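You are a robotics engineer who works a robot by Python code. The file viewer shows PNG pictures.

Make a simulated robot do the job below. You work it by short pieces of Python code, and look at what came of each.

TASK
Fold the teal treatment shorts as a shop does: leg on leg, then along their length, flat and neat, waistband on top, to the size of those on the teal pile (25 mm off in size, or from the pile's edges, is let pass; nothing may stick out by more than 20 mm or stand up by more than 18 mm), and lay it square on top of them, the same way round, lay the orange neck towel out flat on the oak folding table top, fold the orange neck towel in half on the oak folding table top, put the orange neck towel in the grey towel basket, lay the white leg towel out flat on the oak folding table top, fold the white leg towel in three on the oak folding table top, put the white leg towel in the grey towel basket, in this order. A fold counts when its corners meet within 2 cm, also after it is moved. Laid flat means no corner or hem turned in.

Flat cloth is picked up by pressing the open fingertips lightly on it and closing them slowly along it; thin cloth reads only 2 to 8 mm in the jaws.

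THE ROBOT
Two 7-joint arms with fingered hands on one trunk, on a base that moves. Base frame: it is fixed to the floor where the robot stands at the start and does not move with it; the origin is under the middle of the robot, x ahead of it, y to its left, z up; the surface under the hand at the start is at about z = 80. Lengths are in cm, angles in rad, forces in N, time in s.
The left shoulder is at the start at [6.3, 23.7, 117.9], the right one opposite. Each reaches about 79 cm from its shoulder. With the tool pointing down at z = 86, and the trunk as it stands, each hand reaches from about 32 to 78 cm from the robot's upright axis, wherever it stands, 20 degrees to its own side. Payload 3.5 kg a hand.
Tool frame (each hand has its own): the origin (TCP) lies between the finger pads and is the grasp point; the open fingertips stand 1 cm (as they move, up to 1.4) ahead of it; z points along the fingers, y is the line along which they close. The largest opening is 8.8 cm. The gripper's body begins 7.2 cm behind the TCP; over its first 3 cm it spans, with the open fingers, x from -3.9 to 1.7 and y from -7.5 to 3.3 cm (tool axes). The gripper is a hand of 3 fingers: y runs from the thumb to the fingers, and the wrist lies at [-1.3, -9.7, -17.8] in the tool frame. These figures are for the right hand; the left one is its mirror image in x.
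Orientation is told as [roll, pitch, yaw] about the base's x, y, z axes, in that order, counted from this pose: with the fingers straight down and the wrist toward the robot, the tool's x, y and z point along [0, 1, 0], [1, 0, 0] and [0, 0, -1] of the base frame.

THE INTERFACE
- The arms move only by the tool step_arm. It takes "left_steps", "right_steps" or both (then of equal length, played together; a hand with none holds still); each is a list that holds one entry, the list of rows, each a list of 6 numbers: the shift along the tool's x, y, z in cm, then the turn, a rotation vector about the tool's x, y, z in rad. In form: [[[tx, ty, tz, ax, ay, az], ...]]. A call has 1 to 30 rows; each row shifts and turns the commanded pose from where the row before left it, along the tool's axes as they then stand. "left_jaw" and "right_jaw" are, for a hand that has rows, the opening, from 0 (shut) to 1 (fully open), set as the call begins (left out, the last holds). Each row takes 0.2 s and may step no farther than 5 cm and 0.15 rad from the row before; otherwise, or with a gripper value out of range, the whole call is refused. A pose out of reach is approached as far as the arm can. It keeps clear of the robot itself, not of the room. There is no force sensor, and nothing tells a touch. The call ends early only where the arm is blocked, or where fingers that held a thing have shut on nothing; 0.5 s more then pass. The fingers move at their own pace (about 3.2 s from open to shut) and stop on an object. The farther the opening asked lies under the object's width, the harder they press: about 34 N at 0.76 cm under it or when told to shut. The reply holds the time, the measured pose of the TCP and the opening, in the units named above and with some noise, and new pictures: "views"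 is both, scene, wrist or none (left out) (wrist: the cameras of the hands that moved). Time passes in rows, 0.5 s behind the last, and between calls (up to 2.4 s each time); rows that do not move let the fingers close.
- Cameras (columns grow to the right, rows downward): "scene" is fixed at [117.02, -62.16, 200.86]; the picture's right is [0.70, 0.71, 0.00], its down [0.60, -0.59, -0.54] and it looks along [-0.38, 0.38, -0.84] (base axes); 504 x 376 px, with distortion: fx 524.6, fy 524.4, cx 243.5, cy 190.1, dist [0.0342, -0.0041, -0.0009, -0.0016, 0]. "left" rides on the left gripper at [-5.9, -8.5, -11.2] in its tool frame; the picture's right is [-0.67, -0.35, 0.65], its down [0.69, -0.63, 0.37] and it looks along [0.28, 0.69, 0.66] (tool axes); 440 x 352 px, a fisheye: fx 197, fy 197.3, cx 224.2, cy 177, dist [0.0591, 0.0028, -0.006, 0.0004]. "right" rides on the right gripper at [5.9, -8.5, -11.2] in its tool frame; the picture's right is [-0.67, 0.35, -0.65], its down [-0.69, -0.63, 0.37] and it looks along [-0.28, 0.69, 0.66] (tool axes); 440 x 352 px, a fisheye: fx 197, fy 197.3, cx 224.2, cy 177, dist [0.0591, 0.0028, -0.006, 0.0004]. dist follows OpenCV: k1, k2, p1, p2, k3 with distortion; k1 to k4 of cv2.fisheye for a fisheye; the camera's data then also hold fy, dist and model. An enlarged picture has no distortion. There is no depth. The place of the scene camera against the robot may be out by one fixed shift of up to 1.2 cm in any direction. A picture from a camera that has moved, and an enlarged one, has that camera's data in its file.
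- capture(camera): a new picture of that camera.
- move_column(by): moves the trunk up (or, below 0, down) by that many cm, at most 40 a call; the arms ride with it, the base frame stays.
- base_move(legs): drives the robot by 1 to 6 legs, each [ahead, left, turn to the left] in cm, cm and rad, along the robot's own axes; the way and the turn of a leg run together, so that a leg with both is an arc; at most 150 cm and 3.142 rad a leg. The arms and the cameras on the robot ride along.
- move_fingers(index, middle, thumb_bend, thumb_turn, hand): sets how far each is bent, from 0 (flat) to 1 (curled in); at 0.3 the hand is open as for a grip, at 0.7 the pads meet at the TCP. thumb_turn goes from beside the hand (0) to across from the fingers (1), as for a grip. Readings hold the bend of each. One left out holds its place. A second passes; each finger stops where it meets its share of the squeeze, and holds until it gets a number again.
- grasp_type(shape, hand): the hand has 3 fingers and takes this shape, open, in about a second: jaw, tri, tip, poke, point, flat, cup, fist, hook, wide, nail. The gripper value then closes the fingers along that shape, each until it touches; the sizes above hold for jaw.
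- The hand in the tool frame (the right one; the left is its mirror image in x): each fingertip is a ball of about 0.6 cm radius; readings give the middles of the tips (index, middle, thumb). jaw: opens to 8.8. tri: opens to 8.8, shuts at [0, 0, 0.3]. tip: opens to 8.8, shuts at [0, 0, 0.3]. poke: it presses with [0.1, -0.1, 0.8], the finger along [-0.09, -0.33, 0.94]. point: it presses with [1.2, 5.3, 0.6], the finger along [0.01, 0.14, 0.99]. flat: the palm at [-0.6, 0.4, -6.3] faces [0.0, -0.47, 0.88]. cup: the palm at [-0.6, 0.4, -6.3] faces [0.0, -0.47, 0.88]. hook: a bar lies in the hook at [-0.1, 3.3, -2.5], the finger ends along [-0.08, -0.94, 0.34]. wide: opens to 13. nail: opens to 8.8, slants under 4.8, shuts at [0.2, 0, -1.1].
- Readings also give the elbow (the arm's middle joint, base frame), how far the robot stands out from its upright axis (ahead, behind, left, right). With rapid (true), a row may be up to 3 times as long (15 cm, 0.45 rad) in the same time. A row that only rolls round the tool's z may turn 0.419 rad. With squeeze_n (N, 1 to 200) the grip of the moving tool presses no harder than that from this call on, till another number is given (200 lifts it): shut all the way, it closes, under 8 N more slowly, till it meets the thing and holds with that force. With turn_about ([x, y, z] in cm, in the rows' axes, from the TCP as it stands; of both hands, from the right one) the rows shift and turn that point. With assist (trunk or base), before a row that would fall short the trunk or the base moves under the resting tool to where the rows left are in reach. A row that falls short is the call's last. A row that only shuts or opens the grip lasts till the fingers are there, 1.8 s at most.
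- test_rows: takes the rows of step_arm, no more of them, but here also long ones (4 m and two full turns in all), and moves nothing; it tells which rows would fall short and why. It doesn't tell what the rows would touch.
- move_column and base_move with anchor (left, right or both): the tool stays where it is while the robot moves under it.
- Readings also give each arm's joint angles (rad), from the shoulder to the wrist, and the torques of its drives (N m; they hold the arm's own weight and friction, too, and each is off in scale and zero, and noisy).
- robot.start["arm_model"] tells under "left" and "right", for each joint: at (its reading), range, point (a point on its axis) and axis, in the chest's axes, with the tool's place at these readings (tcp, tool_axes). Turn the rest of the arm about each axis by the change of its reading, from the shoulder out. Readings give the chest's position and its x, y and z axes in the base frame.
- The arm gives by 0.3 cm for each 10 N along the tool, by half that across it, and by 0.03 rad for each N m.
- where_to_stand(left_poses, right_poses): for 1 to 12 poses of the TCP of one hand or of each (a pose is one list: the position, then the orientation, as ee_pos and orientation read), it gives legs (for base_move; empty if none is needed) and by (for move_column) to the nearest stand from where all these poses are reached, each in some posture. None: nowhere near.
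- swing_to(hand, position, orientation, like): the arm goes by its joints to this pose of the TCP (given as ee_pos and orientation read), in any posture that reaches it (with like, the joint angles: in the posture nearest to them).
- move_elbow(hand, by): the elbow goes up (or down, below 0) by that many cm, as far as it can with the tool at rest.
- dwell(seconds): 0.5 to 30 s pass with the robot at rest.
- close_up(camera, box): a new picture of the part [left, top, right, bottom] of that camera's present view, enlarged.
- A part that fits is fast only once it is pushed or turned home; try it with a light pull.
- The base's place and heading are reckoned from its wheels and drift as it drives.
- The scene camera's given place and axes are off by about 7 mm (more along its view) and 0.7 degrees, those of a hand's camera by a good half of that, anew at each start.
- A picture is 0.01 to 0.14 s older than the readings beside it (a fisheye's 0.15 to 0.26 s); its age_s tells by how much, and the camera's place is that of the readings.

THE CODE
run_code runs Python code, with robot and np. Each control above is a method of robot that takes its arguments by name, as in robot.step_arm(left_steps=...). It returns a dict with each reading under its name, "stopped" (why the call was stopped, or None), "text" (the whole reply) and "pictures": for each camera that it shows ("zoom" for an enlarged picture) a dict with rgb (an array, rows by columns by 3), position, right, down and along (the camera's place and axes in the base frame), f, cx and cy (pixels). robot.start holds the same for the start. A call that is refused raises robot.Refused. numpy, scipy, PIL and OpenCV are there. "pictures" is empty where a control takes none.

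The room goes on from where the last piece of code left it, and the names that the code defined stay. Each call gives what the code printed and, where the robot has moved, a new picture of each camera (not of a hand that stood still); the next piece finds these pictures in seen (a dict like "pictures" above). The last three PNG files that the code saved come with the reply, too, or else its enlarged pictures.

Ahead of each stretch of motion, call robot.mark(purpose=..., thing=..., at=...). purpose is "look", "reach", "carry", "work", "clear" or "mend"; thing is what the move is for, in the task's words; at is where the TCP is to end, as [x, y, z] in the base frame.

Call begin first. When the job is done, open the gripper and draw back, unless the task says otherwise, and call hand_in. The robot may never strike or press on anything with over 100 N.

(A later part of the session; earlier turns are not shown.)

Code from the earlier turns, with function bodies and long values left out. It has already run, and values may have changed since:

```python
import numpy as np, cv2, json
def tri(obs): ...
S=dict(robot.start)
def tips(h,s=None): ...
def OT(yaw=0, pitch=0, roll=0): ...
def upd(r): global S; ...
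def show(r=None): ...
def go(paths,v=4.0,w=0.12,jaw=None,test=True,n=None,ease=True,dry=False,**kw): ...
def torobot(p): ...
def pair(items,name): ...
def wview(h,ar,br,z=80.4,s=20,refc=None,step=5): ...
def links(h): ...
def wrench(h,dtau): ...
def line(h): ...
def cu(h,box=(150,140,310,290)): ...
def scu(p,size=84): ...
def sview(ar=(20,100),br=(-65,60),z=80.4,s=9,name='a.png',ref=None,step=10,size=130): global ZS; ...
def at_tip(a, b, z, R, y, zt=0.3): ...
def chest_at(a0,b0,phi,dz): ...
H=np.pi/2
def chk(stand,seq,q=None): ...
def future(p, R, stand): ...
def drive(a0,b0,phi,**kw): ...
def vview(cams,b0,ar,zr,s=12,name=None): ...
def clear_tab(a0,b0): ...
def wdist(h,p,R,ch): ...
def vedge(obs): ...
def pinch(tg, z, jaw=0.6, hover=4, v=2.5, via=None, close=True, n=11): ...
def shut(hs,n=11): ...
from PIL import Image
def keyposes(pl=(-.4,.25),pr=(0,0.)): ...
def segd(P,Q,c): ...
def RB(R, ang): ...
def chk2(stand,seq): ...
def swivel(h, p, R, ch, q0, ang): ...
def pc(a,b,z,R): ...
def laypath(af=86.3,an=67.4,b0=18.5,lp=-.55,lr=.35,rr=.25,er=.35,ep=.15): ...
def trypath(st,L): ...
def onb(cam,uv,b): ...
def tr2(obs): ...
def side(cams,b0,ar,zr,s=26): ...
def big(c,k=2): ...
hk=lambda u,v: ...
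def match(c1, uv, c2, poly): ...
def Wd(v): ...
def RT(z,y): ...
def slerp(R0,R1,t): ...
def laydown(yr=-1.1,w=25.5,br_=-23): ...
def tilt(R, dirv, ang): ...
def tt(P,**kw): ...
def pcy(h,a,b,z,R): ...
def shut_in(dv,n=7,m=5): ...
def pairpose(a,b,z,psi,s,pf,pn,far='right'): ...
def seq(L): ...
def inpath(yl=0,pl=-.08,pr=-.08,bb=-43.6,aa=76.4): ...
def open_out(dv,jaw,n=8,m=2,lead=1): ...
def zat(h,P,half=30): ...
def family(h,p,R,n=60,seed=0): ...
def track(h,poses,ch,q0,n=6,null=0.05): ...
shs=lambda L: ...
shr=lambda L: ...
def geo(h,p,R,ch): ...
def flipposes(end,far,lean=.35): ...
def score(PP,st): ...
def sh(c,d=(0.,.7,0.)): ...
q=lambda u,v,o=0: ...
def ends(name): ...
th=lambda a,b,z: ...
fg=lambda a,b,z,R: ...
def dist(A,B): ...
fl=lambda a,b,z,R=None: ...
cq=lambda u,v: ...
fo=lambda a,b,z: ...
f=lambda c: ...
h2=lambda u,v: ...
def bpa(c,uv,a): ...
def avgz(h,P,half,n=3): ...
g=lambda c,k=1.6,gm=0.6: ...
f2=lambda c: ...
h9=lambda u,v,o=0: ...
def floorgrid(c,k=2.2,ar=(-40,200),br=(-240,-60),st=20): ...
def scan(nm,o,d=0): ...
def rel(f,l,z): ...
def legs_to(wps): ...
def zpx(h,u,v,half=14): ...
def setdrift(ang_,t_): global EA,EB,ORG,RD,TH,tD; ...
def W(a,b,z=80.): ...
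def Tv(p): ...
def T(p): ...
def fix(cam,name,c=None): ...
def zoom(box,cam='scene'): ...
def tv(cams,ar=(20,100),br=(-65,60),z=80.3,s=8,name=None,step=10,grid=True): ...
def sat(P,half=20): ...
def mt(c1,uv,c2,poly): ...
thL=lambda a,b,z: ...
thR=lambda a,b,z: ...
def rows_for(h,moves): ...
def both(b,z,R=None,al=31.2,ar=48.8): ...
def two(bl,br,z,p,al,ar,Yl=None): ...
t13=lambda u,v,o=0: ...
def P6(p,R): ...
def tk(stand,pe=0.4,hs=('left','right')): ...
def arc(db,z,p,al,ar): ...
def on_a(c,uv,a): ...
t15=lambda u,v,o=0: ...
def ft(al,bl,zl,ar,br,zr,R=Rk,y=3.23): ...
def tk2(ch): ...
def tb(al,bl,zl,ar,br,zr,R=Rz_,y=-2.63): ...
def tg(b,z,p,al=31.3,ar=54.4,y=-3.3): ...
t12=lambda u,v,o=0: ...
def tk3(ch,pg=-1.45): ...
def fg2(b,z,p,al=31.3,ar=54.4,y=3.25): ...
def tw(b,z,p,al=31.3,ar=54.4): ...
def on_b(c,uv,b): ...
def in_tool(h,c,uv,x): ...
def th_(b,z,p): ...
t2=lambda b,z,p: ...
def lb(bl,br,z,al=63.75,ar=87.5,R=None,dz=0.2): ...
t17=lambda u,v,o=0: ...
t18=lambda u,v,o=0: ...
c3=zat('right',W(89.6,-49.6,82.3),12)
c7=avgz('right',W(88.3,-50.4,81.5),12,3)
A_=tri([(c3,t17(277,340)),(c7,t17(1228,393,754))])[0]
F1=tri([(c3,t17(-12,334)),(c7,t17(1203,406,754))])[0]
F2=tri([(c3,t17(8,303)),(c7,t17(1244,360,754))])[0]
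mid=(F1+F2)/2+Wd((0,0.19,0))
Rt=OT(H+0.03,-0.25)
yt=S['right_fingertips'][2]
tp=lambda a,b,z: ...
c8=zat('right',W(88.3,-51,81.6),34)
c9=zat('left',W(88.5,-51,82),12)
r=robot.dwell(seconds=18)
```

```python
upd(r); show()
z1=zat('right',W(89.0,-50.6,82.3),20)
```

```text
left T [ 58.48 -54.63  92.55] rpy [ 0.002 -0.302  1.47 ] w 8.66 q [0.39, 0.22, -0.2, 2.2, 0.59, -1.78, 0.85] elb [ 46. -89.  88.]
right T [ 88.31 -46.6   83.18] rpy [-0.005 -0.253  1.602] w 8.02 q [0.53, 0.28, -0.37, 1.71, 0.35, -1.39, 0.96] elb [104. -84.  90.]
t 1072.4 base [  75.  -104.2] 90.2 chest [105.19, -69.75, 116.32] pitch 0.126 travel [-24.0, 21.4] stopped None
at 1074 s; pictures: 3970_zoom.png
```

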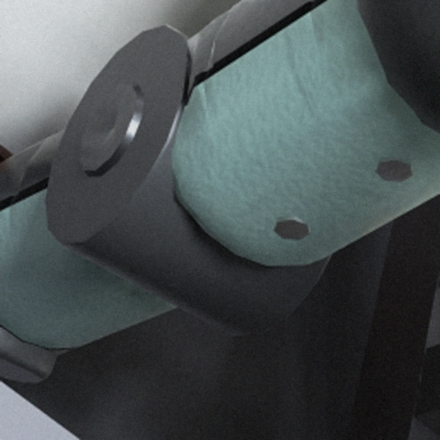

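```python
pv=(W(96.5,-43.5,93.5),OT(H+0.45,-0.05))
robot.mark(purpose='clear',thing='white leg towel',at=[float(x) for x in pv[0]])
r=go({'right':[tp(88.5,-51.85,82.1),tp(88.5,-51.9,84.5),tp(88.7,-51.5,89.0),pv]},v=2.0,w=0.1)
show()
z1=avgz('right',W(89.6,-49.6,82.3),14)
z2=sat(W(89.6,-49.5,82.3),7)
z3=zoom([205,190,385,325])
pair([g(z1,1.6,0.8),big(z2,1.6)],'a.png')
Image.fromarray(big(z3,2)).save('b.png')
```

```text
left T [ 58.51 -54.63  92.56] rpy [ 0.003 -0.302  1.47 ] w 8.66 q [0.39, 0.22, -0.2, 2.2, 0.58, -1.78, 0.85] elb [ 46. -89.  88.]
right T [ 96.45 -43.59  93.64] rpy [-2.000e-03 -5.200e-02  2.023e+00] w 8.02 q [0.79, 0.49, -0.08, 1.56, 1.21, -1.75, 0.45] elb [109. -77.  98.]
t 1077.3 base [  75.  -104.2] 90.2 chest [105.22, -69.74, 116.41] pitch 0.125 travel [-24.0, 21.4] stopped None
at 1077 s; pictures: scene, right, a.png, b.png
```

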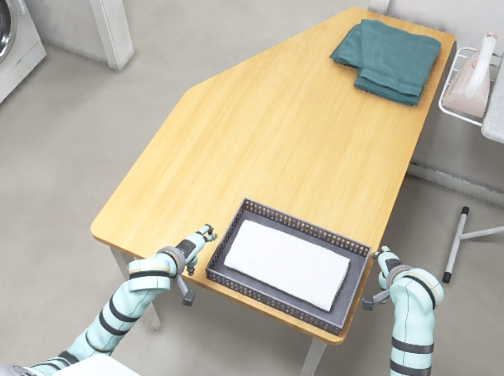

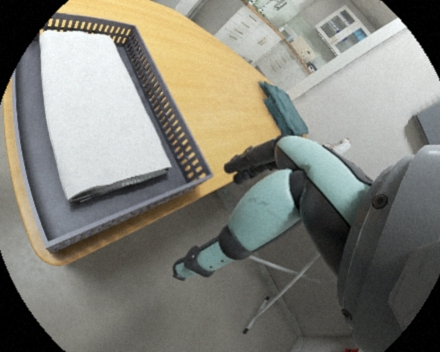

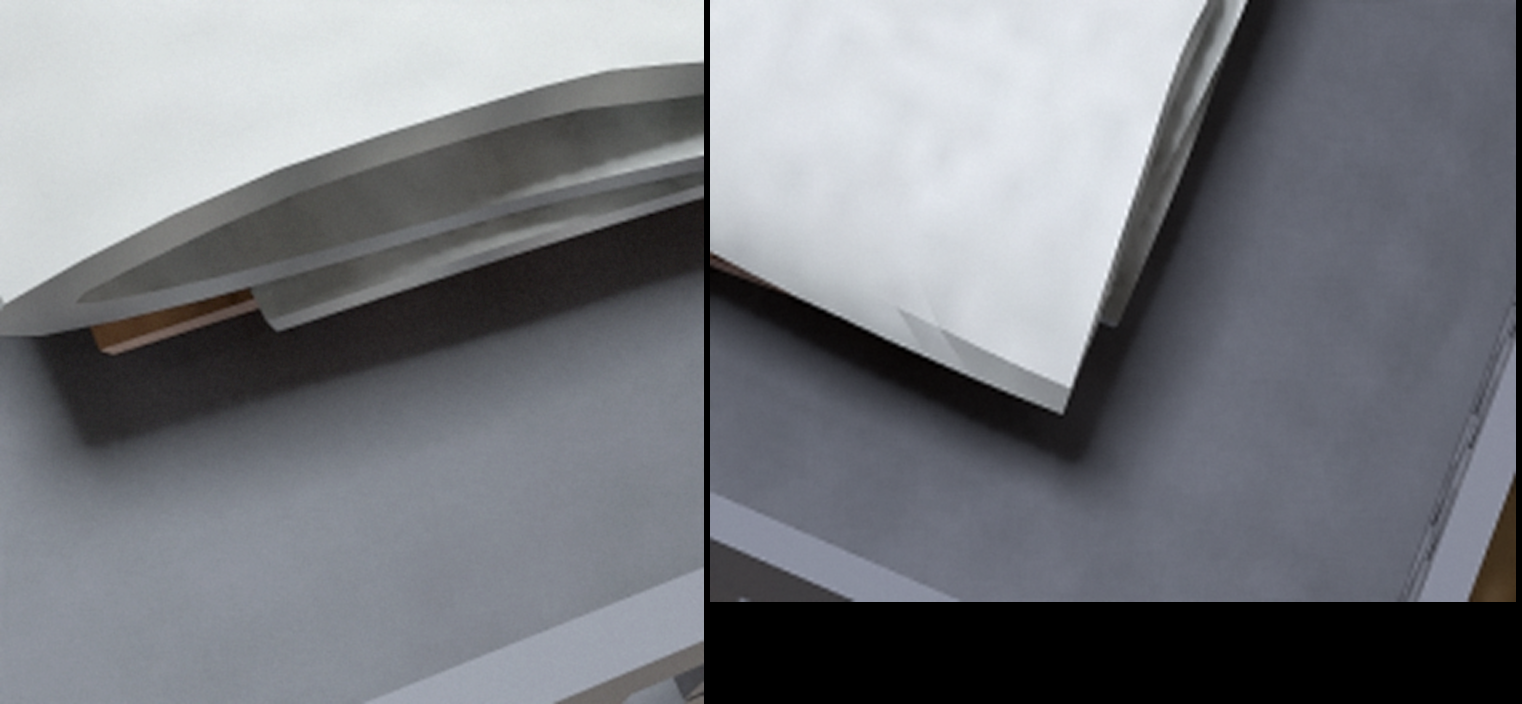

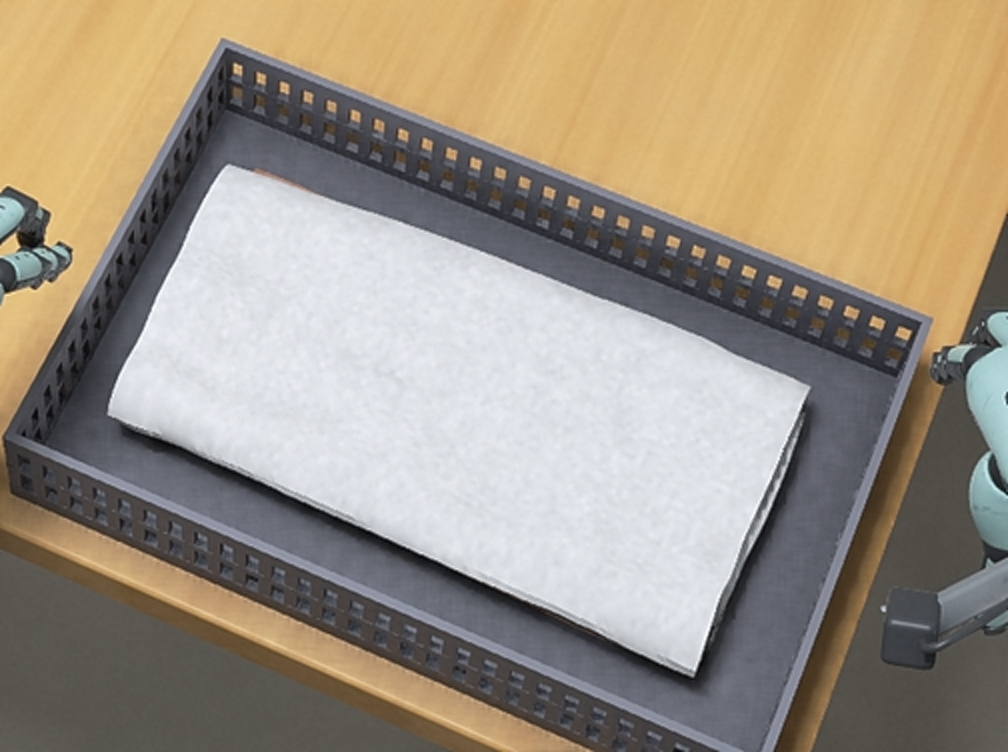

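```python
zA=avgz('right',W(89.3,-50.4,82.3),14,4)
zB=sat(W(89.3,-50.0,82.3),7)
zC=avgz('right',W(89.6,-44,82.3),62,3)
pair([g(zA,1.6,0.7),g(zB,1.6,0.8)],'a.png')
Image.fromarray(g(zC,2.4,0.8)).save('b.png')
print(zA['rgb'].shape,zB['rgb'].shape)
```

```text
(440, 440, 3) (376, 504, 3)
at 1079 s; pictures: a.png, b.png
```

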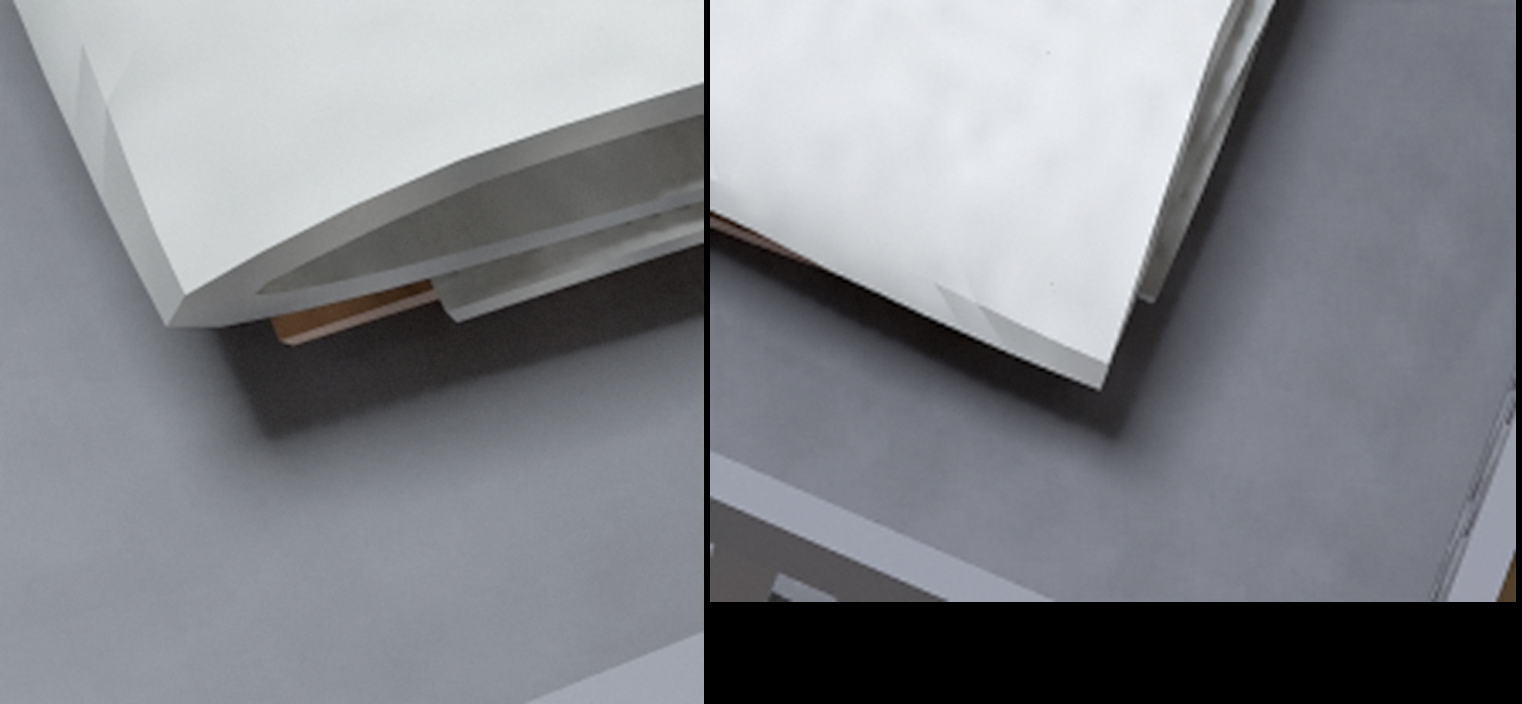

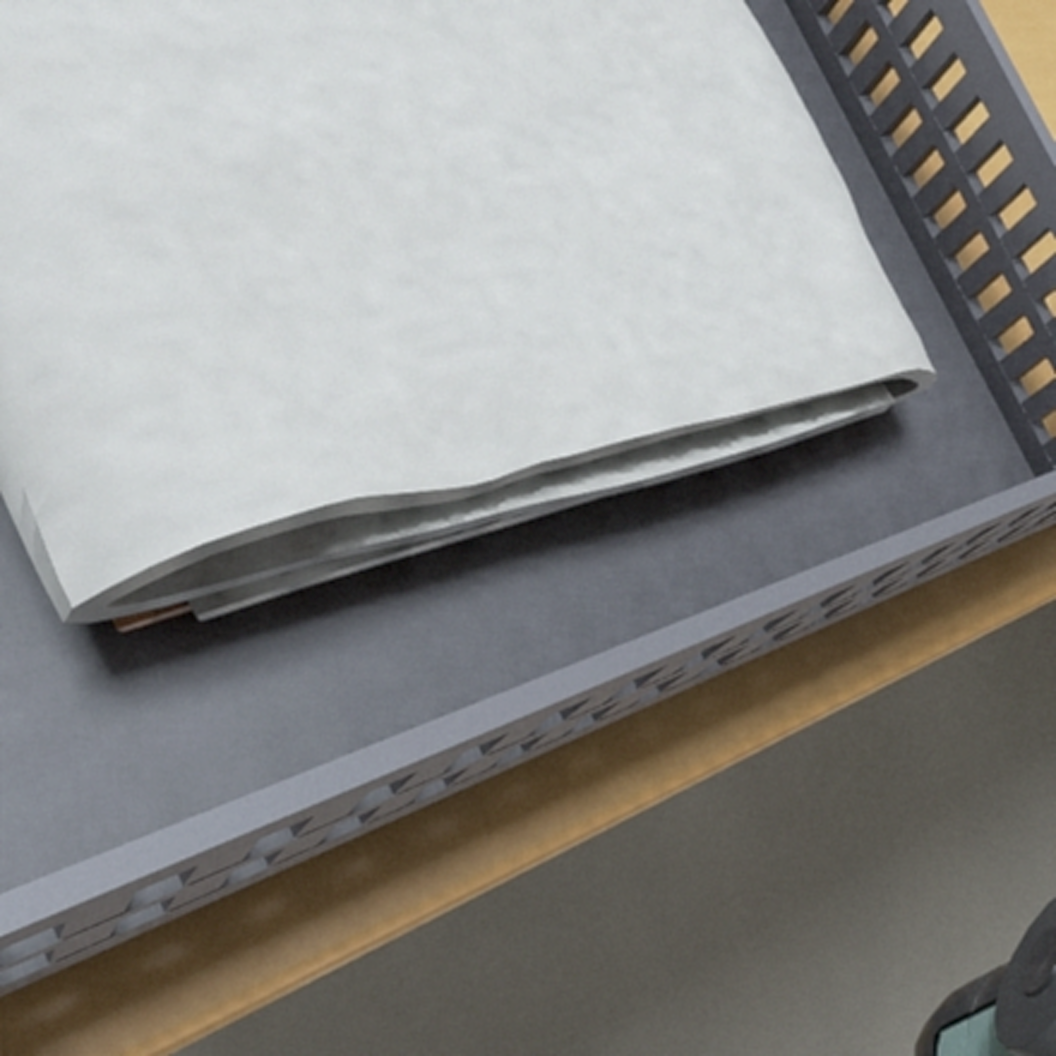

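```python
A=lambda u,v:(u/1.6,v/1.6)
B=lambda u,v:((u-710)/1.6,v/1.6)
pts={'apex_top':(A(184,295),B(1106,359)),'apex_out':(A(167,326),B(1101,389)),'hem_bot':(A(458,322),B(1152,302))}
X={}
for k,(a_,b_) in pts.items():
    x_,res=tri([(zA,a_),(zB,b_)]); X[k]=T(x_); print(k,T(x_).round(2),res)
for k in ('apex_top','apex_out'):
    d=X[k]-X['hem_bot']; print(k,d.round(2),np.linalg.norm(d).round(2),np.linalg.norm(d[:2]).round(2))
# mid-surface estimates
for nm,uv in {'apex_inner':A(256,293),'apex_mid':A(210,303),'hem_top':A(452,309),'hem_mid':A(455,315)}.items():
    a_=X['apex_out'][0] if 'apex' in nm else X['hem_bot'][0]
    print(nm,on_a(zA,uv,a_))
```

```text
apex_top [ 89.35 -51.3   84.39] [0.01 0.01]
apex_out [ 89.4  -51.37  83.92] [0.04 0.04]
hem_bot [ 89.54 -49.91  82.71] [0.03 0.03]
apex_top [-0.19 -1.39  1.69] 2.19 1.4
apex_out [-0.15 -1.47  1.21] 1.91 1.48
apex_inner [ 89.4 -51.   84.2]
apex_mid [ 89.4 -51.2  84.3]
hem_top [ 89.5 -50.   83.1]
hem_mid [ 89.5 -49.9  83. ]
at 1079 s; pictures: none, as the robot has not moved
```

```python
pr=(W(96.5,-54,102),OT(H+0.25,-0.2)); pl_=(W(56,-60,102),OT(H-0.1,-0.3))
robot.mark(purpose='clear',thing='grey towel basket',at=[float(x) for x in pr[0]])
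r=go({'right':[pr],'left':[pl_]},v=3.0,w=0.1)
show()
z3=zoom([205,190,385,325]); z4=zoom([315,5,465,118]); z5=sat(W(89.3,-50.0,82.3),7)
Image.fromarray(big(z3,2)).save('a.png')
Image.fromarray(g(z4,2,0.8)).save('b.png')
Image.fromarray(g(z5,1.6,0.8)).save('c.png')
```

```text
left T [ 56.09 -60.08 102.11] rpy [ 0.002 -0.304  1.472] w 8.66 q [0.54, 0.22, -0.04, 2.49, 1.1, -2.47, 1.21] elb [ 46. -84.  90.]
right T [ 96.42 -54.13 102.09] rpy [-0.004 -0.199  1.819] w 8.02 q [0.64, 0.59, -0.03, 2.2, 1.34, -2.12, 1.08] elb [113. -81.  96.]
t 1081.0 base [  75.  -104.2] 90.2 chest [105.26, -69.78, 116.41] pitch 0.125 travel [-24.0, 21.4] stopped None
at 1081 s; pictures: scene, right, left, a.png, b.png, c.png
```

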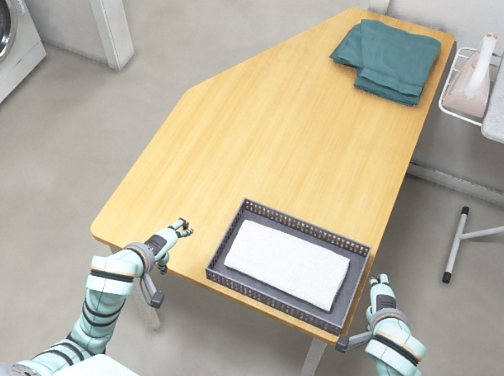

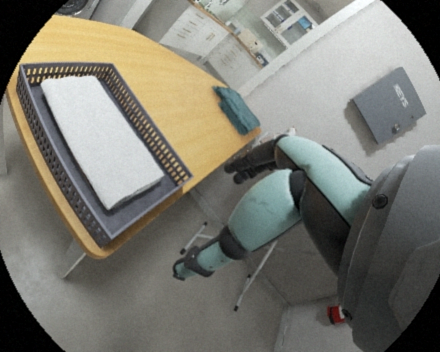

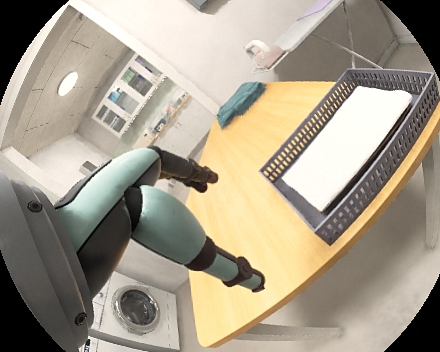

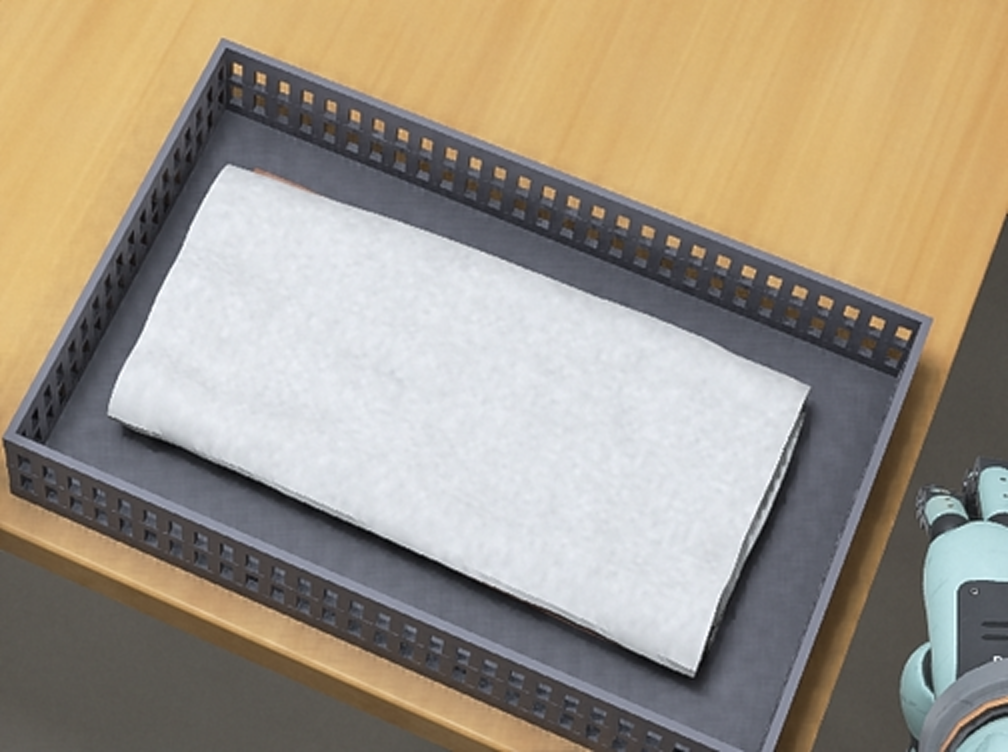

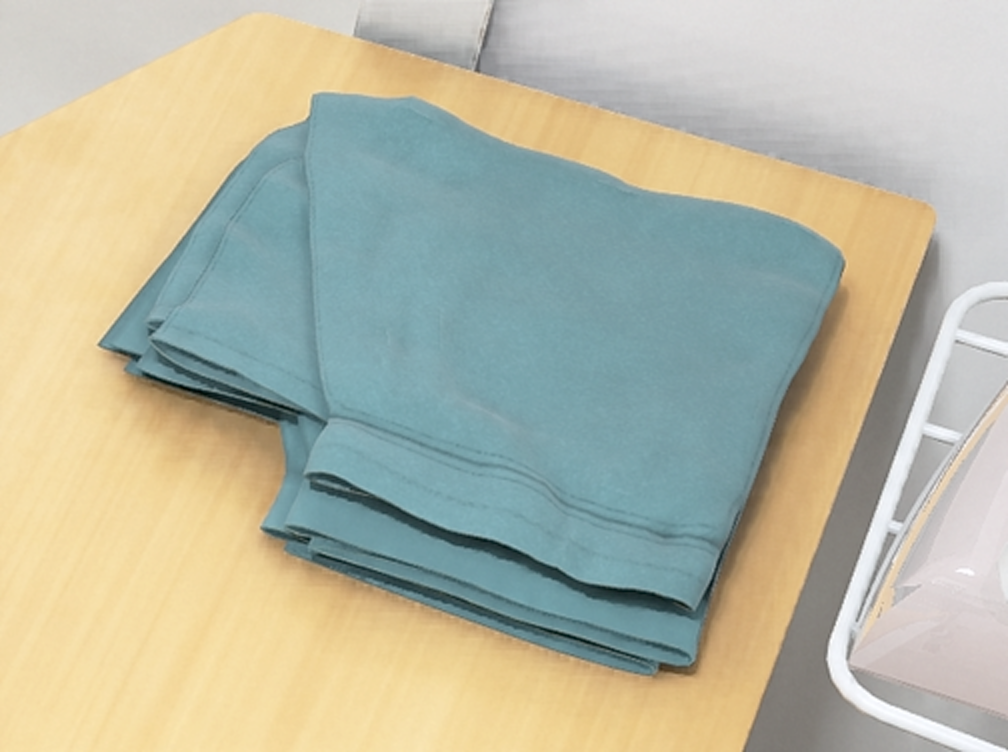

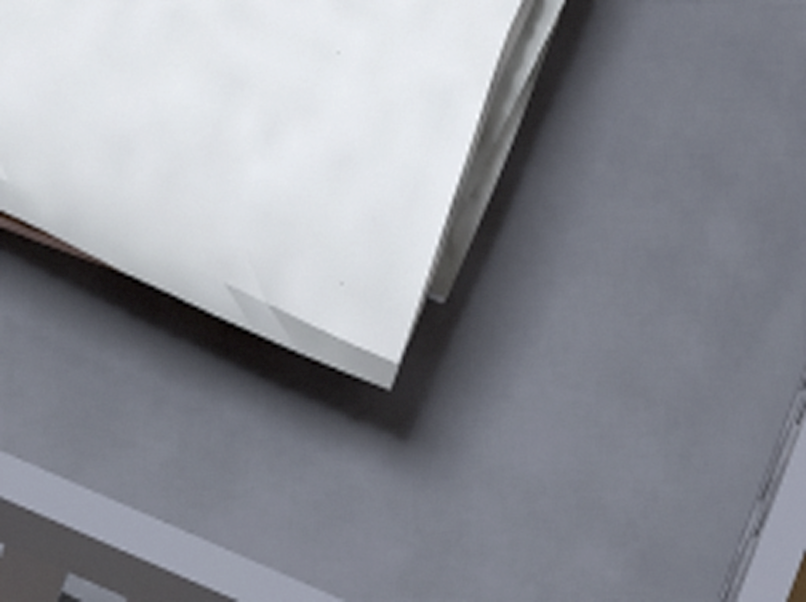

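Request:
hand_in()

```text
Handed in.
```

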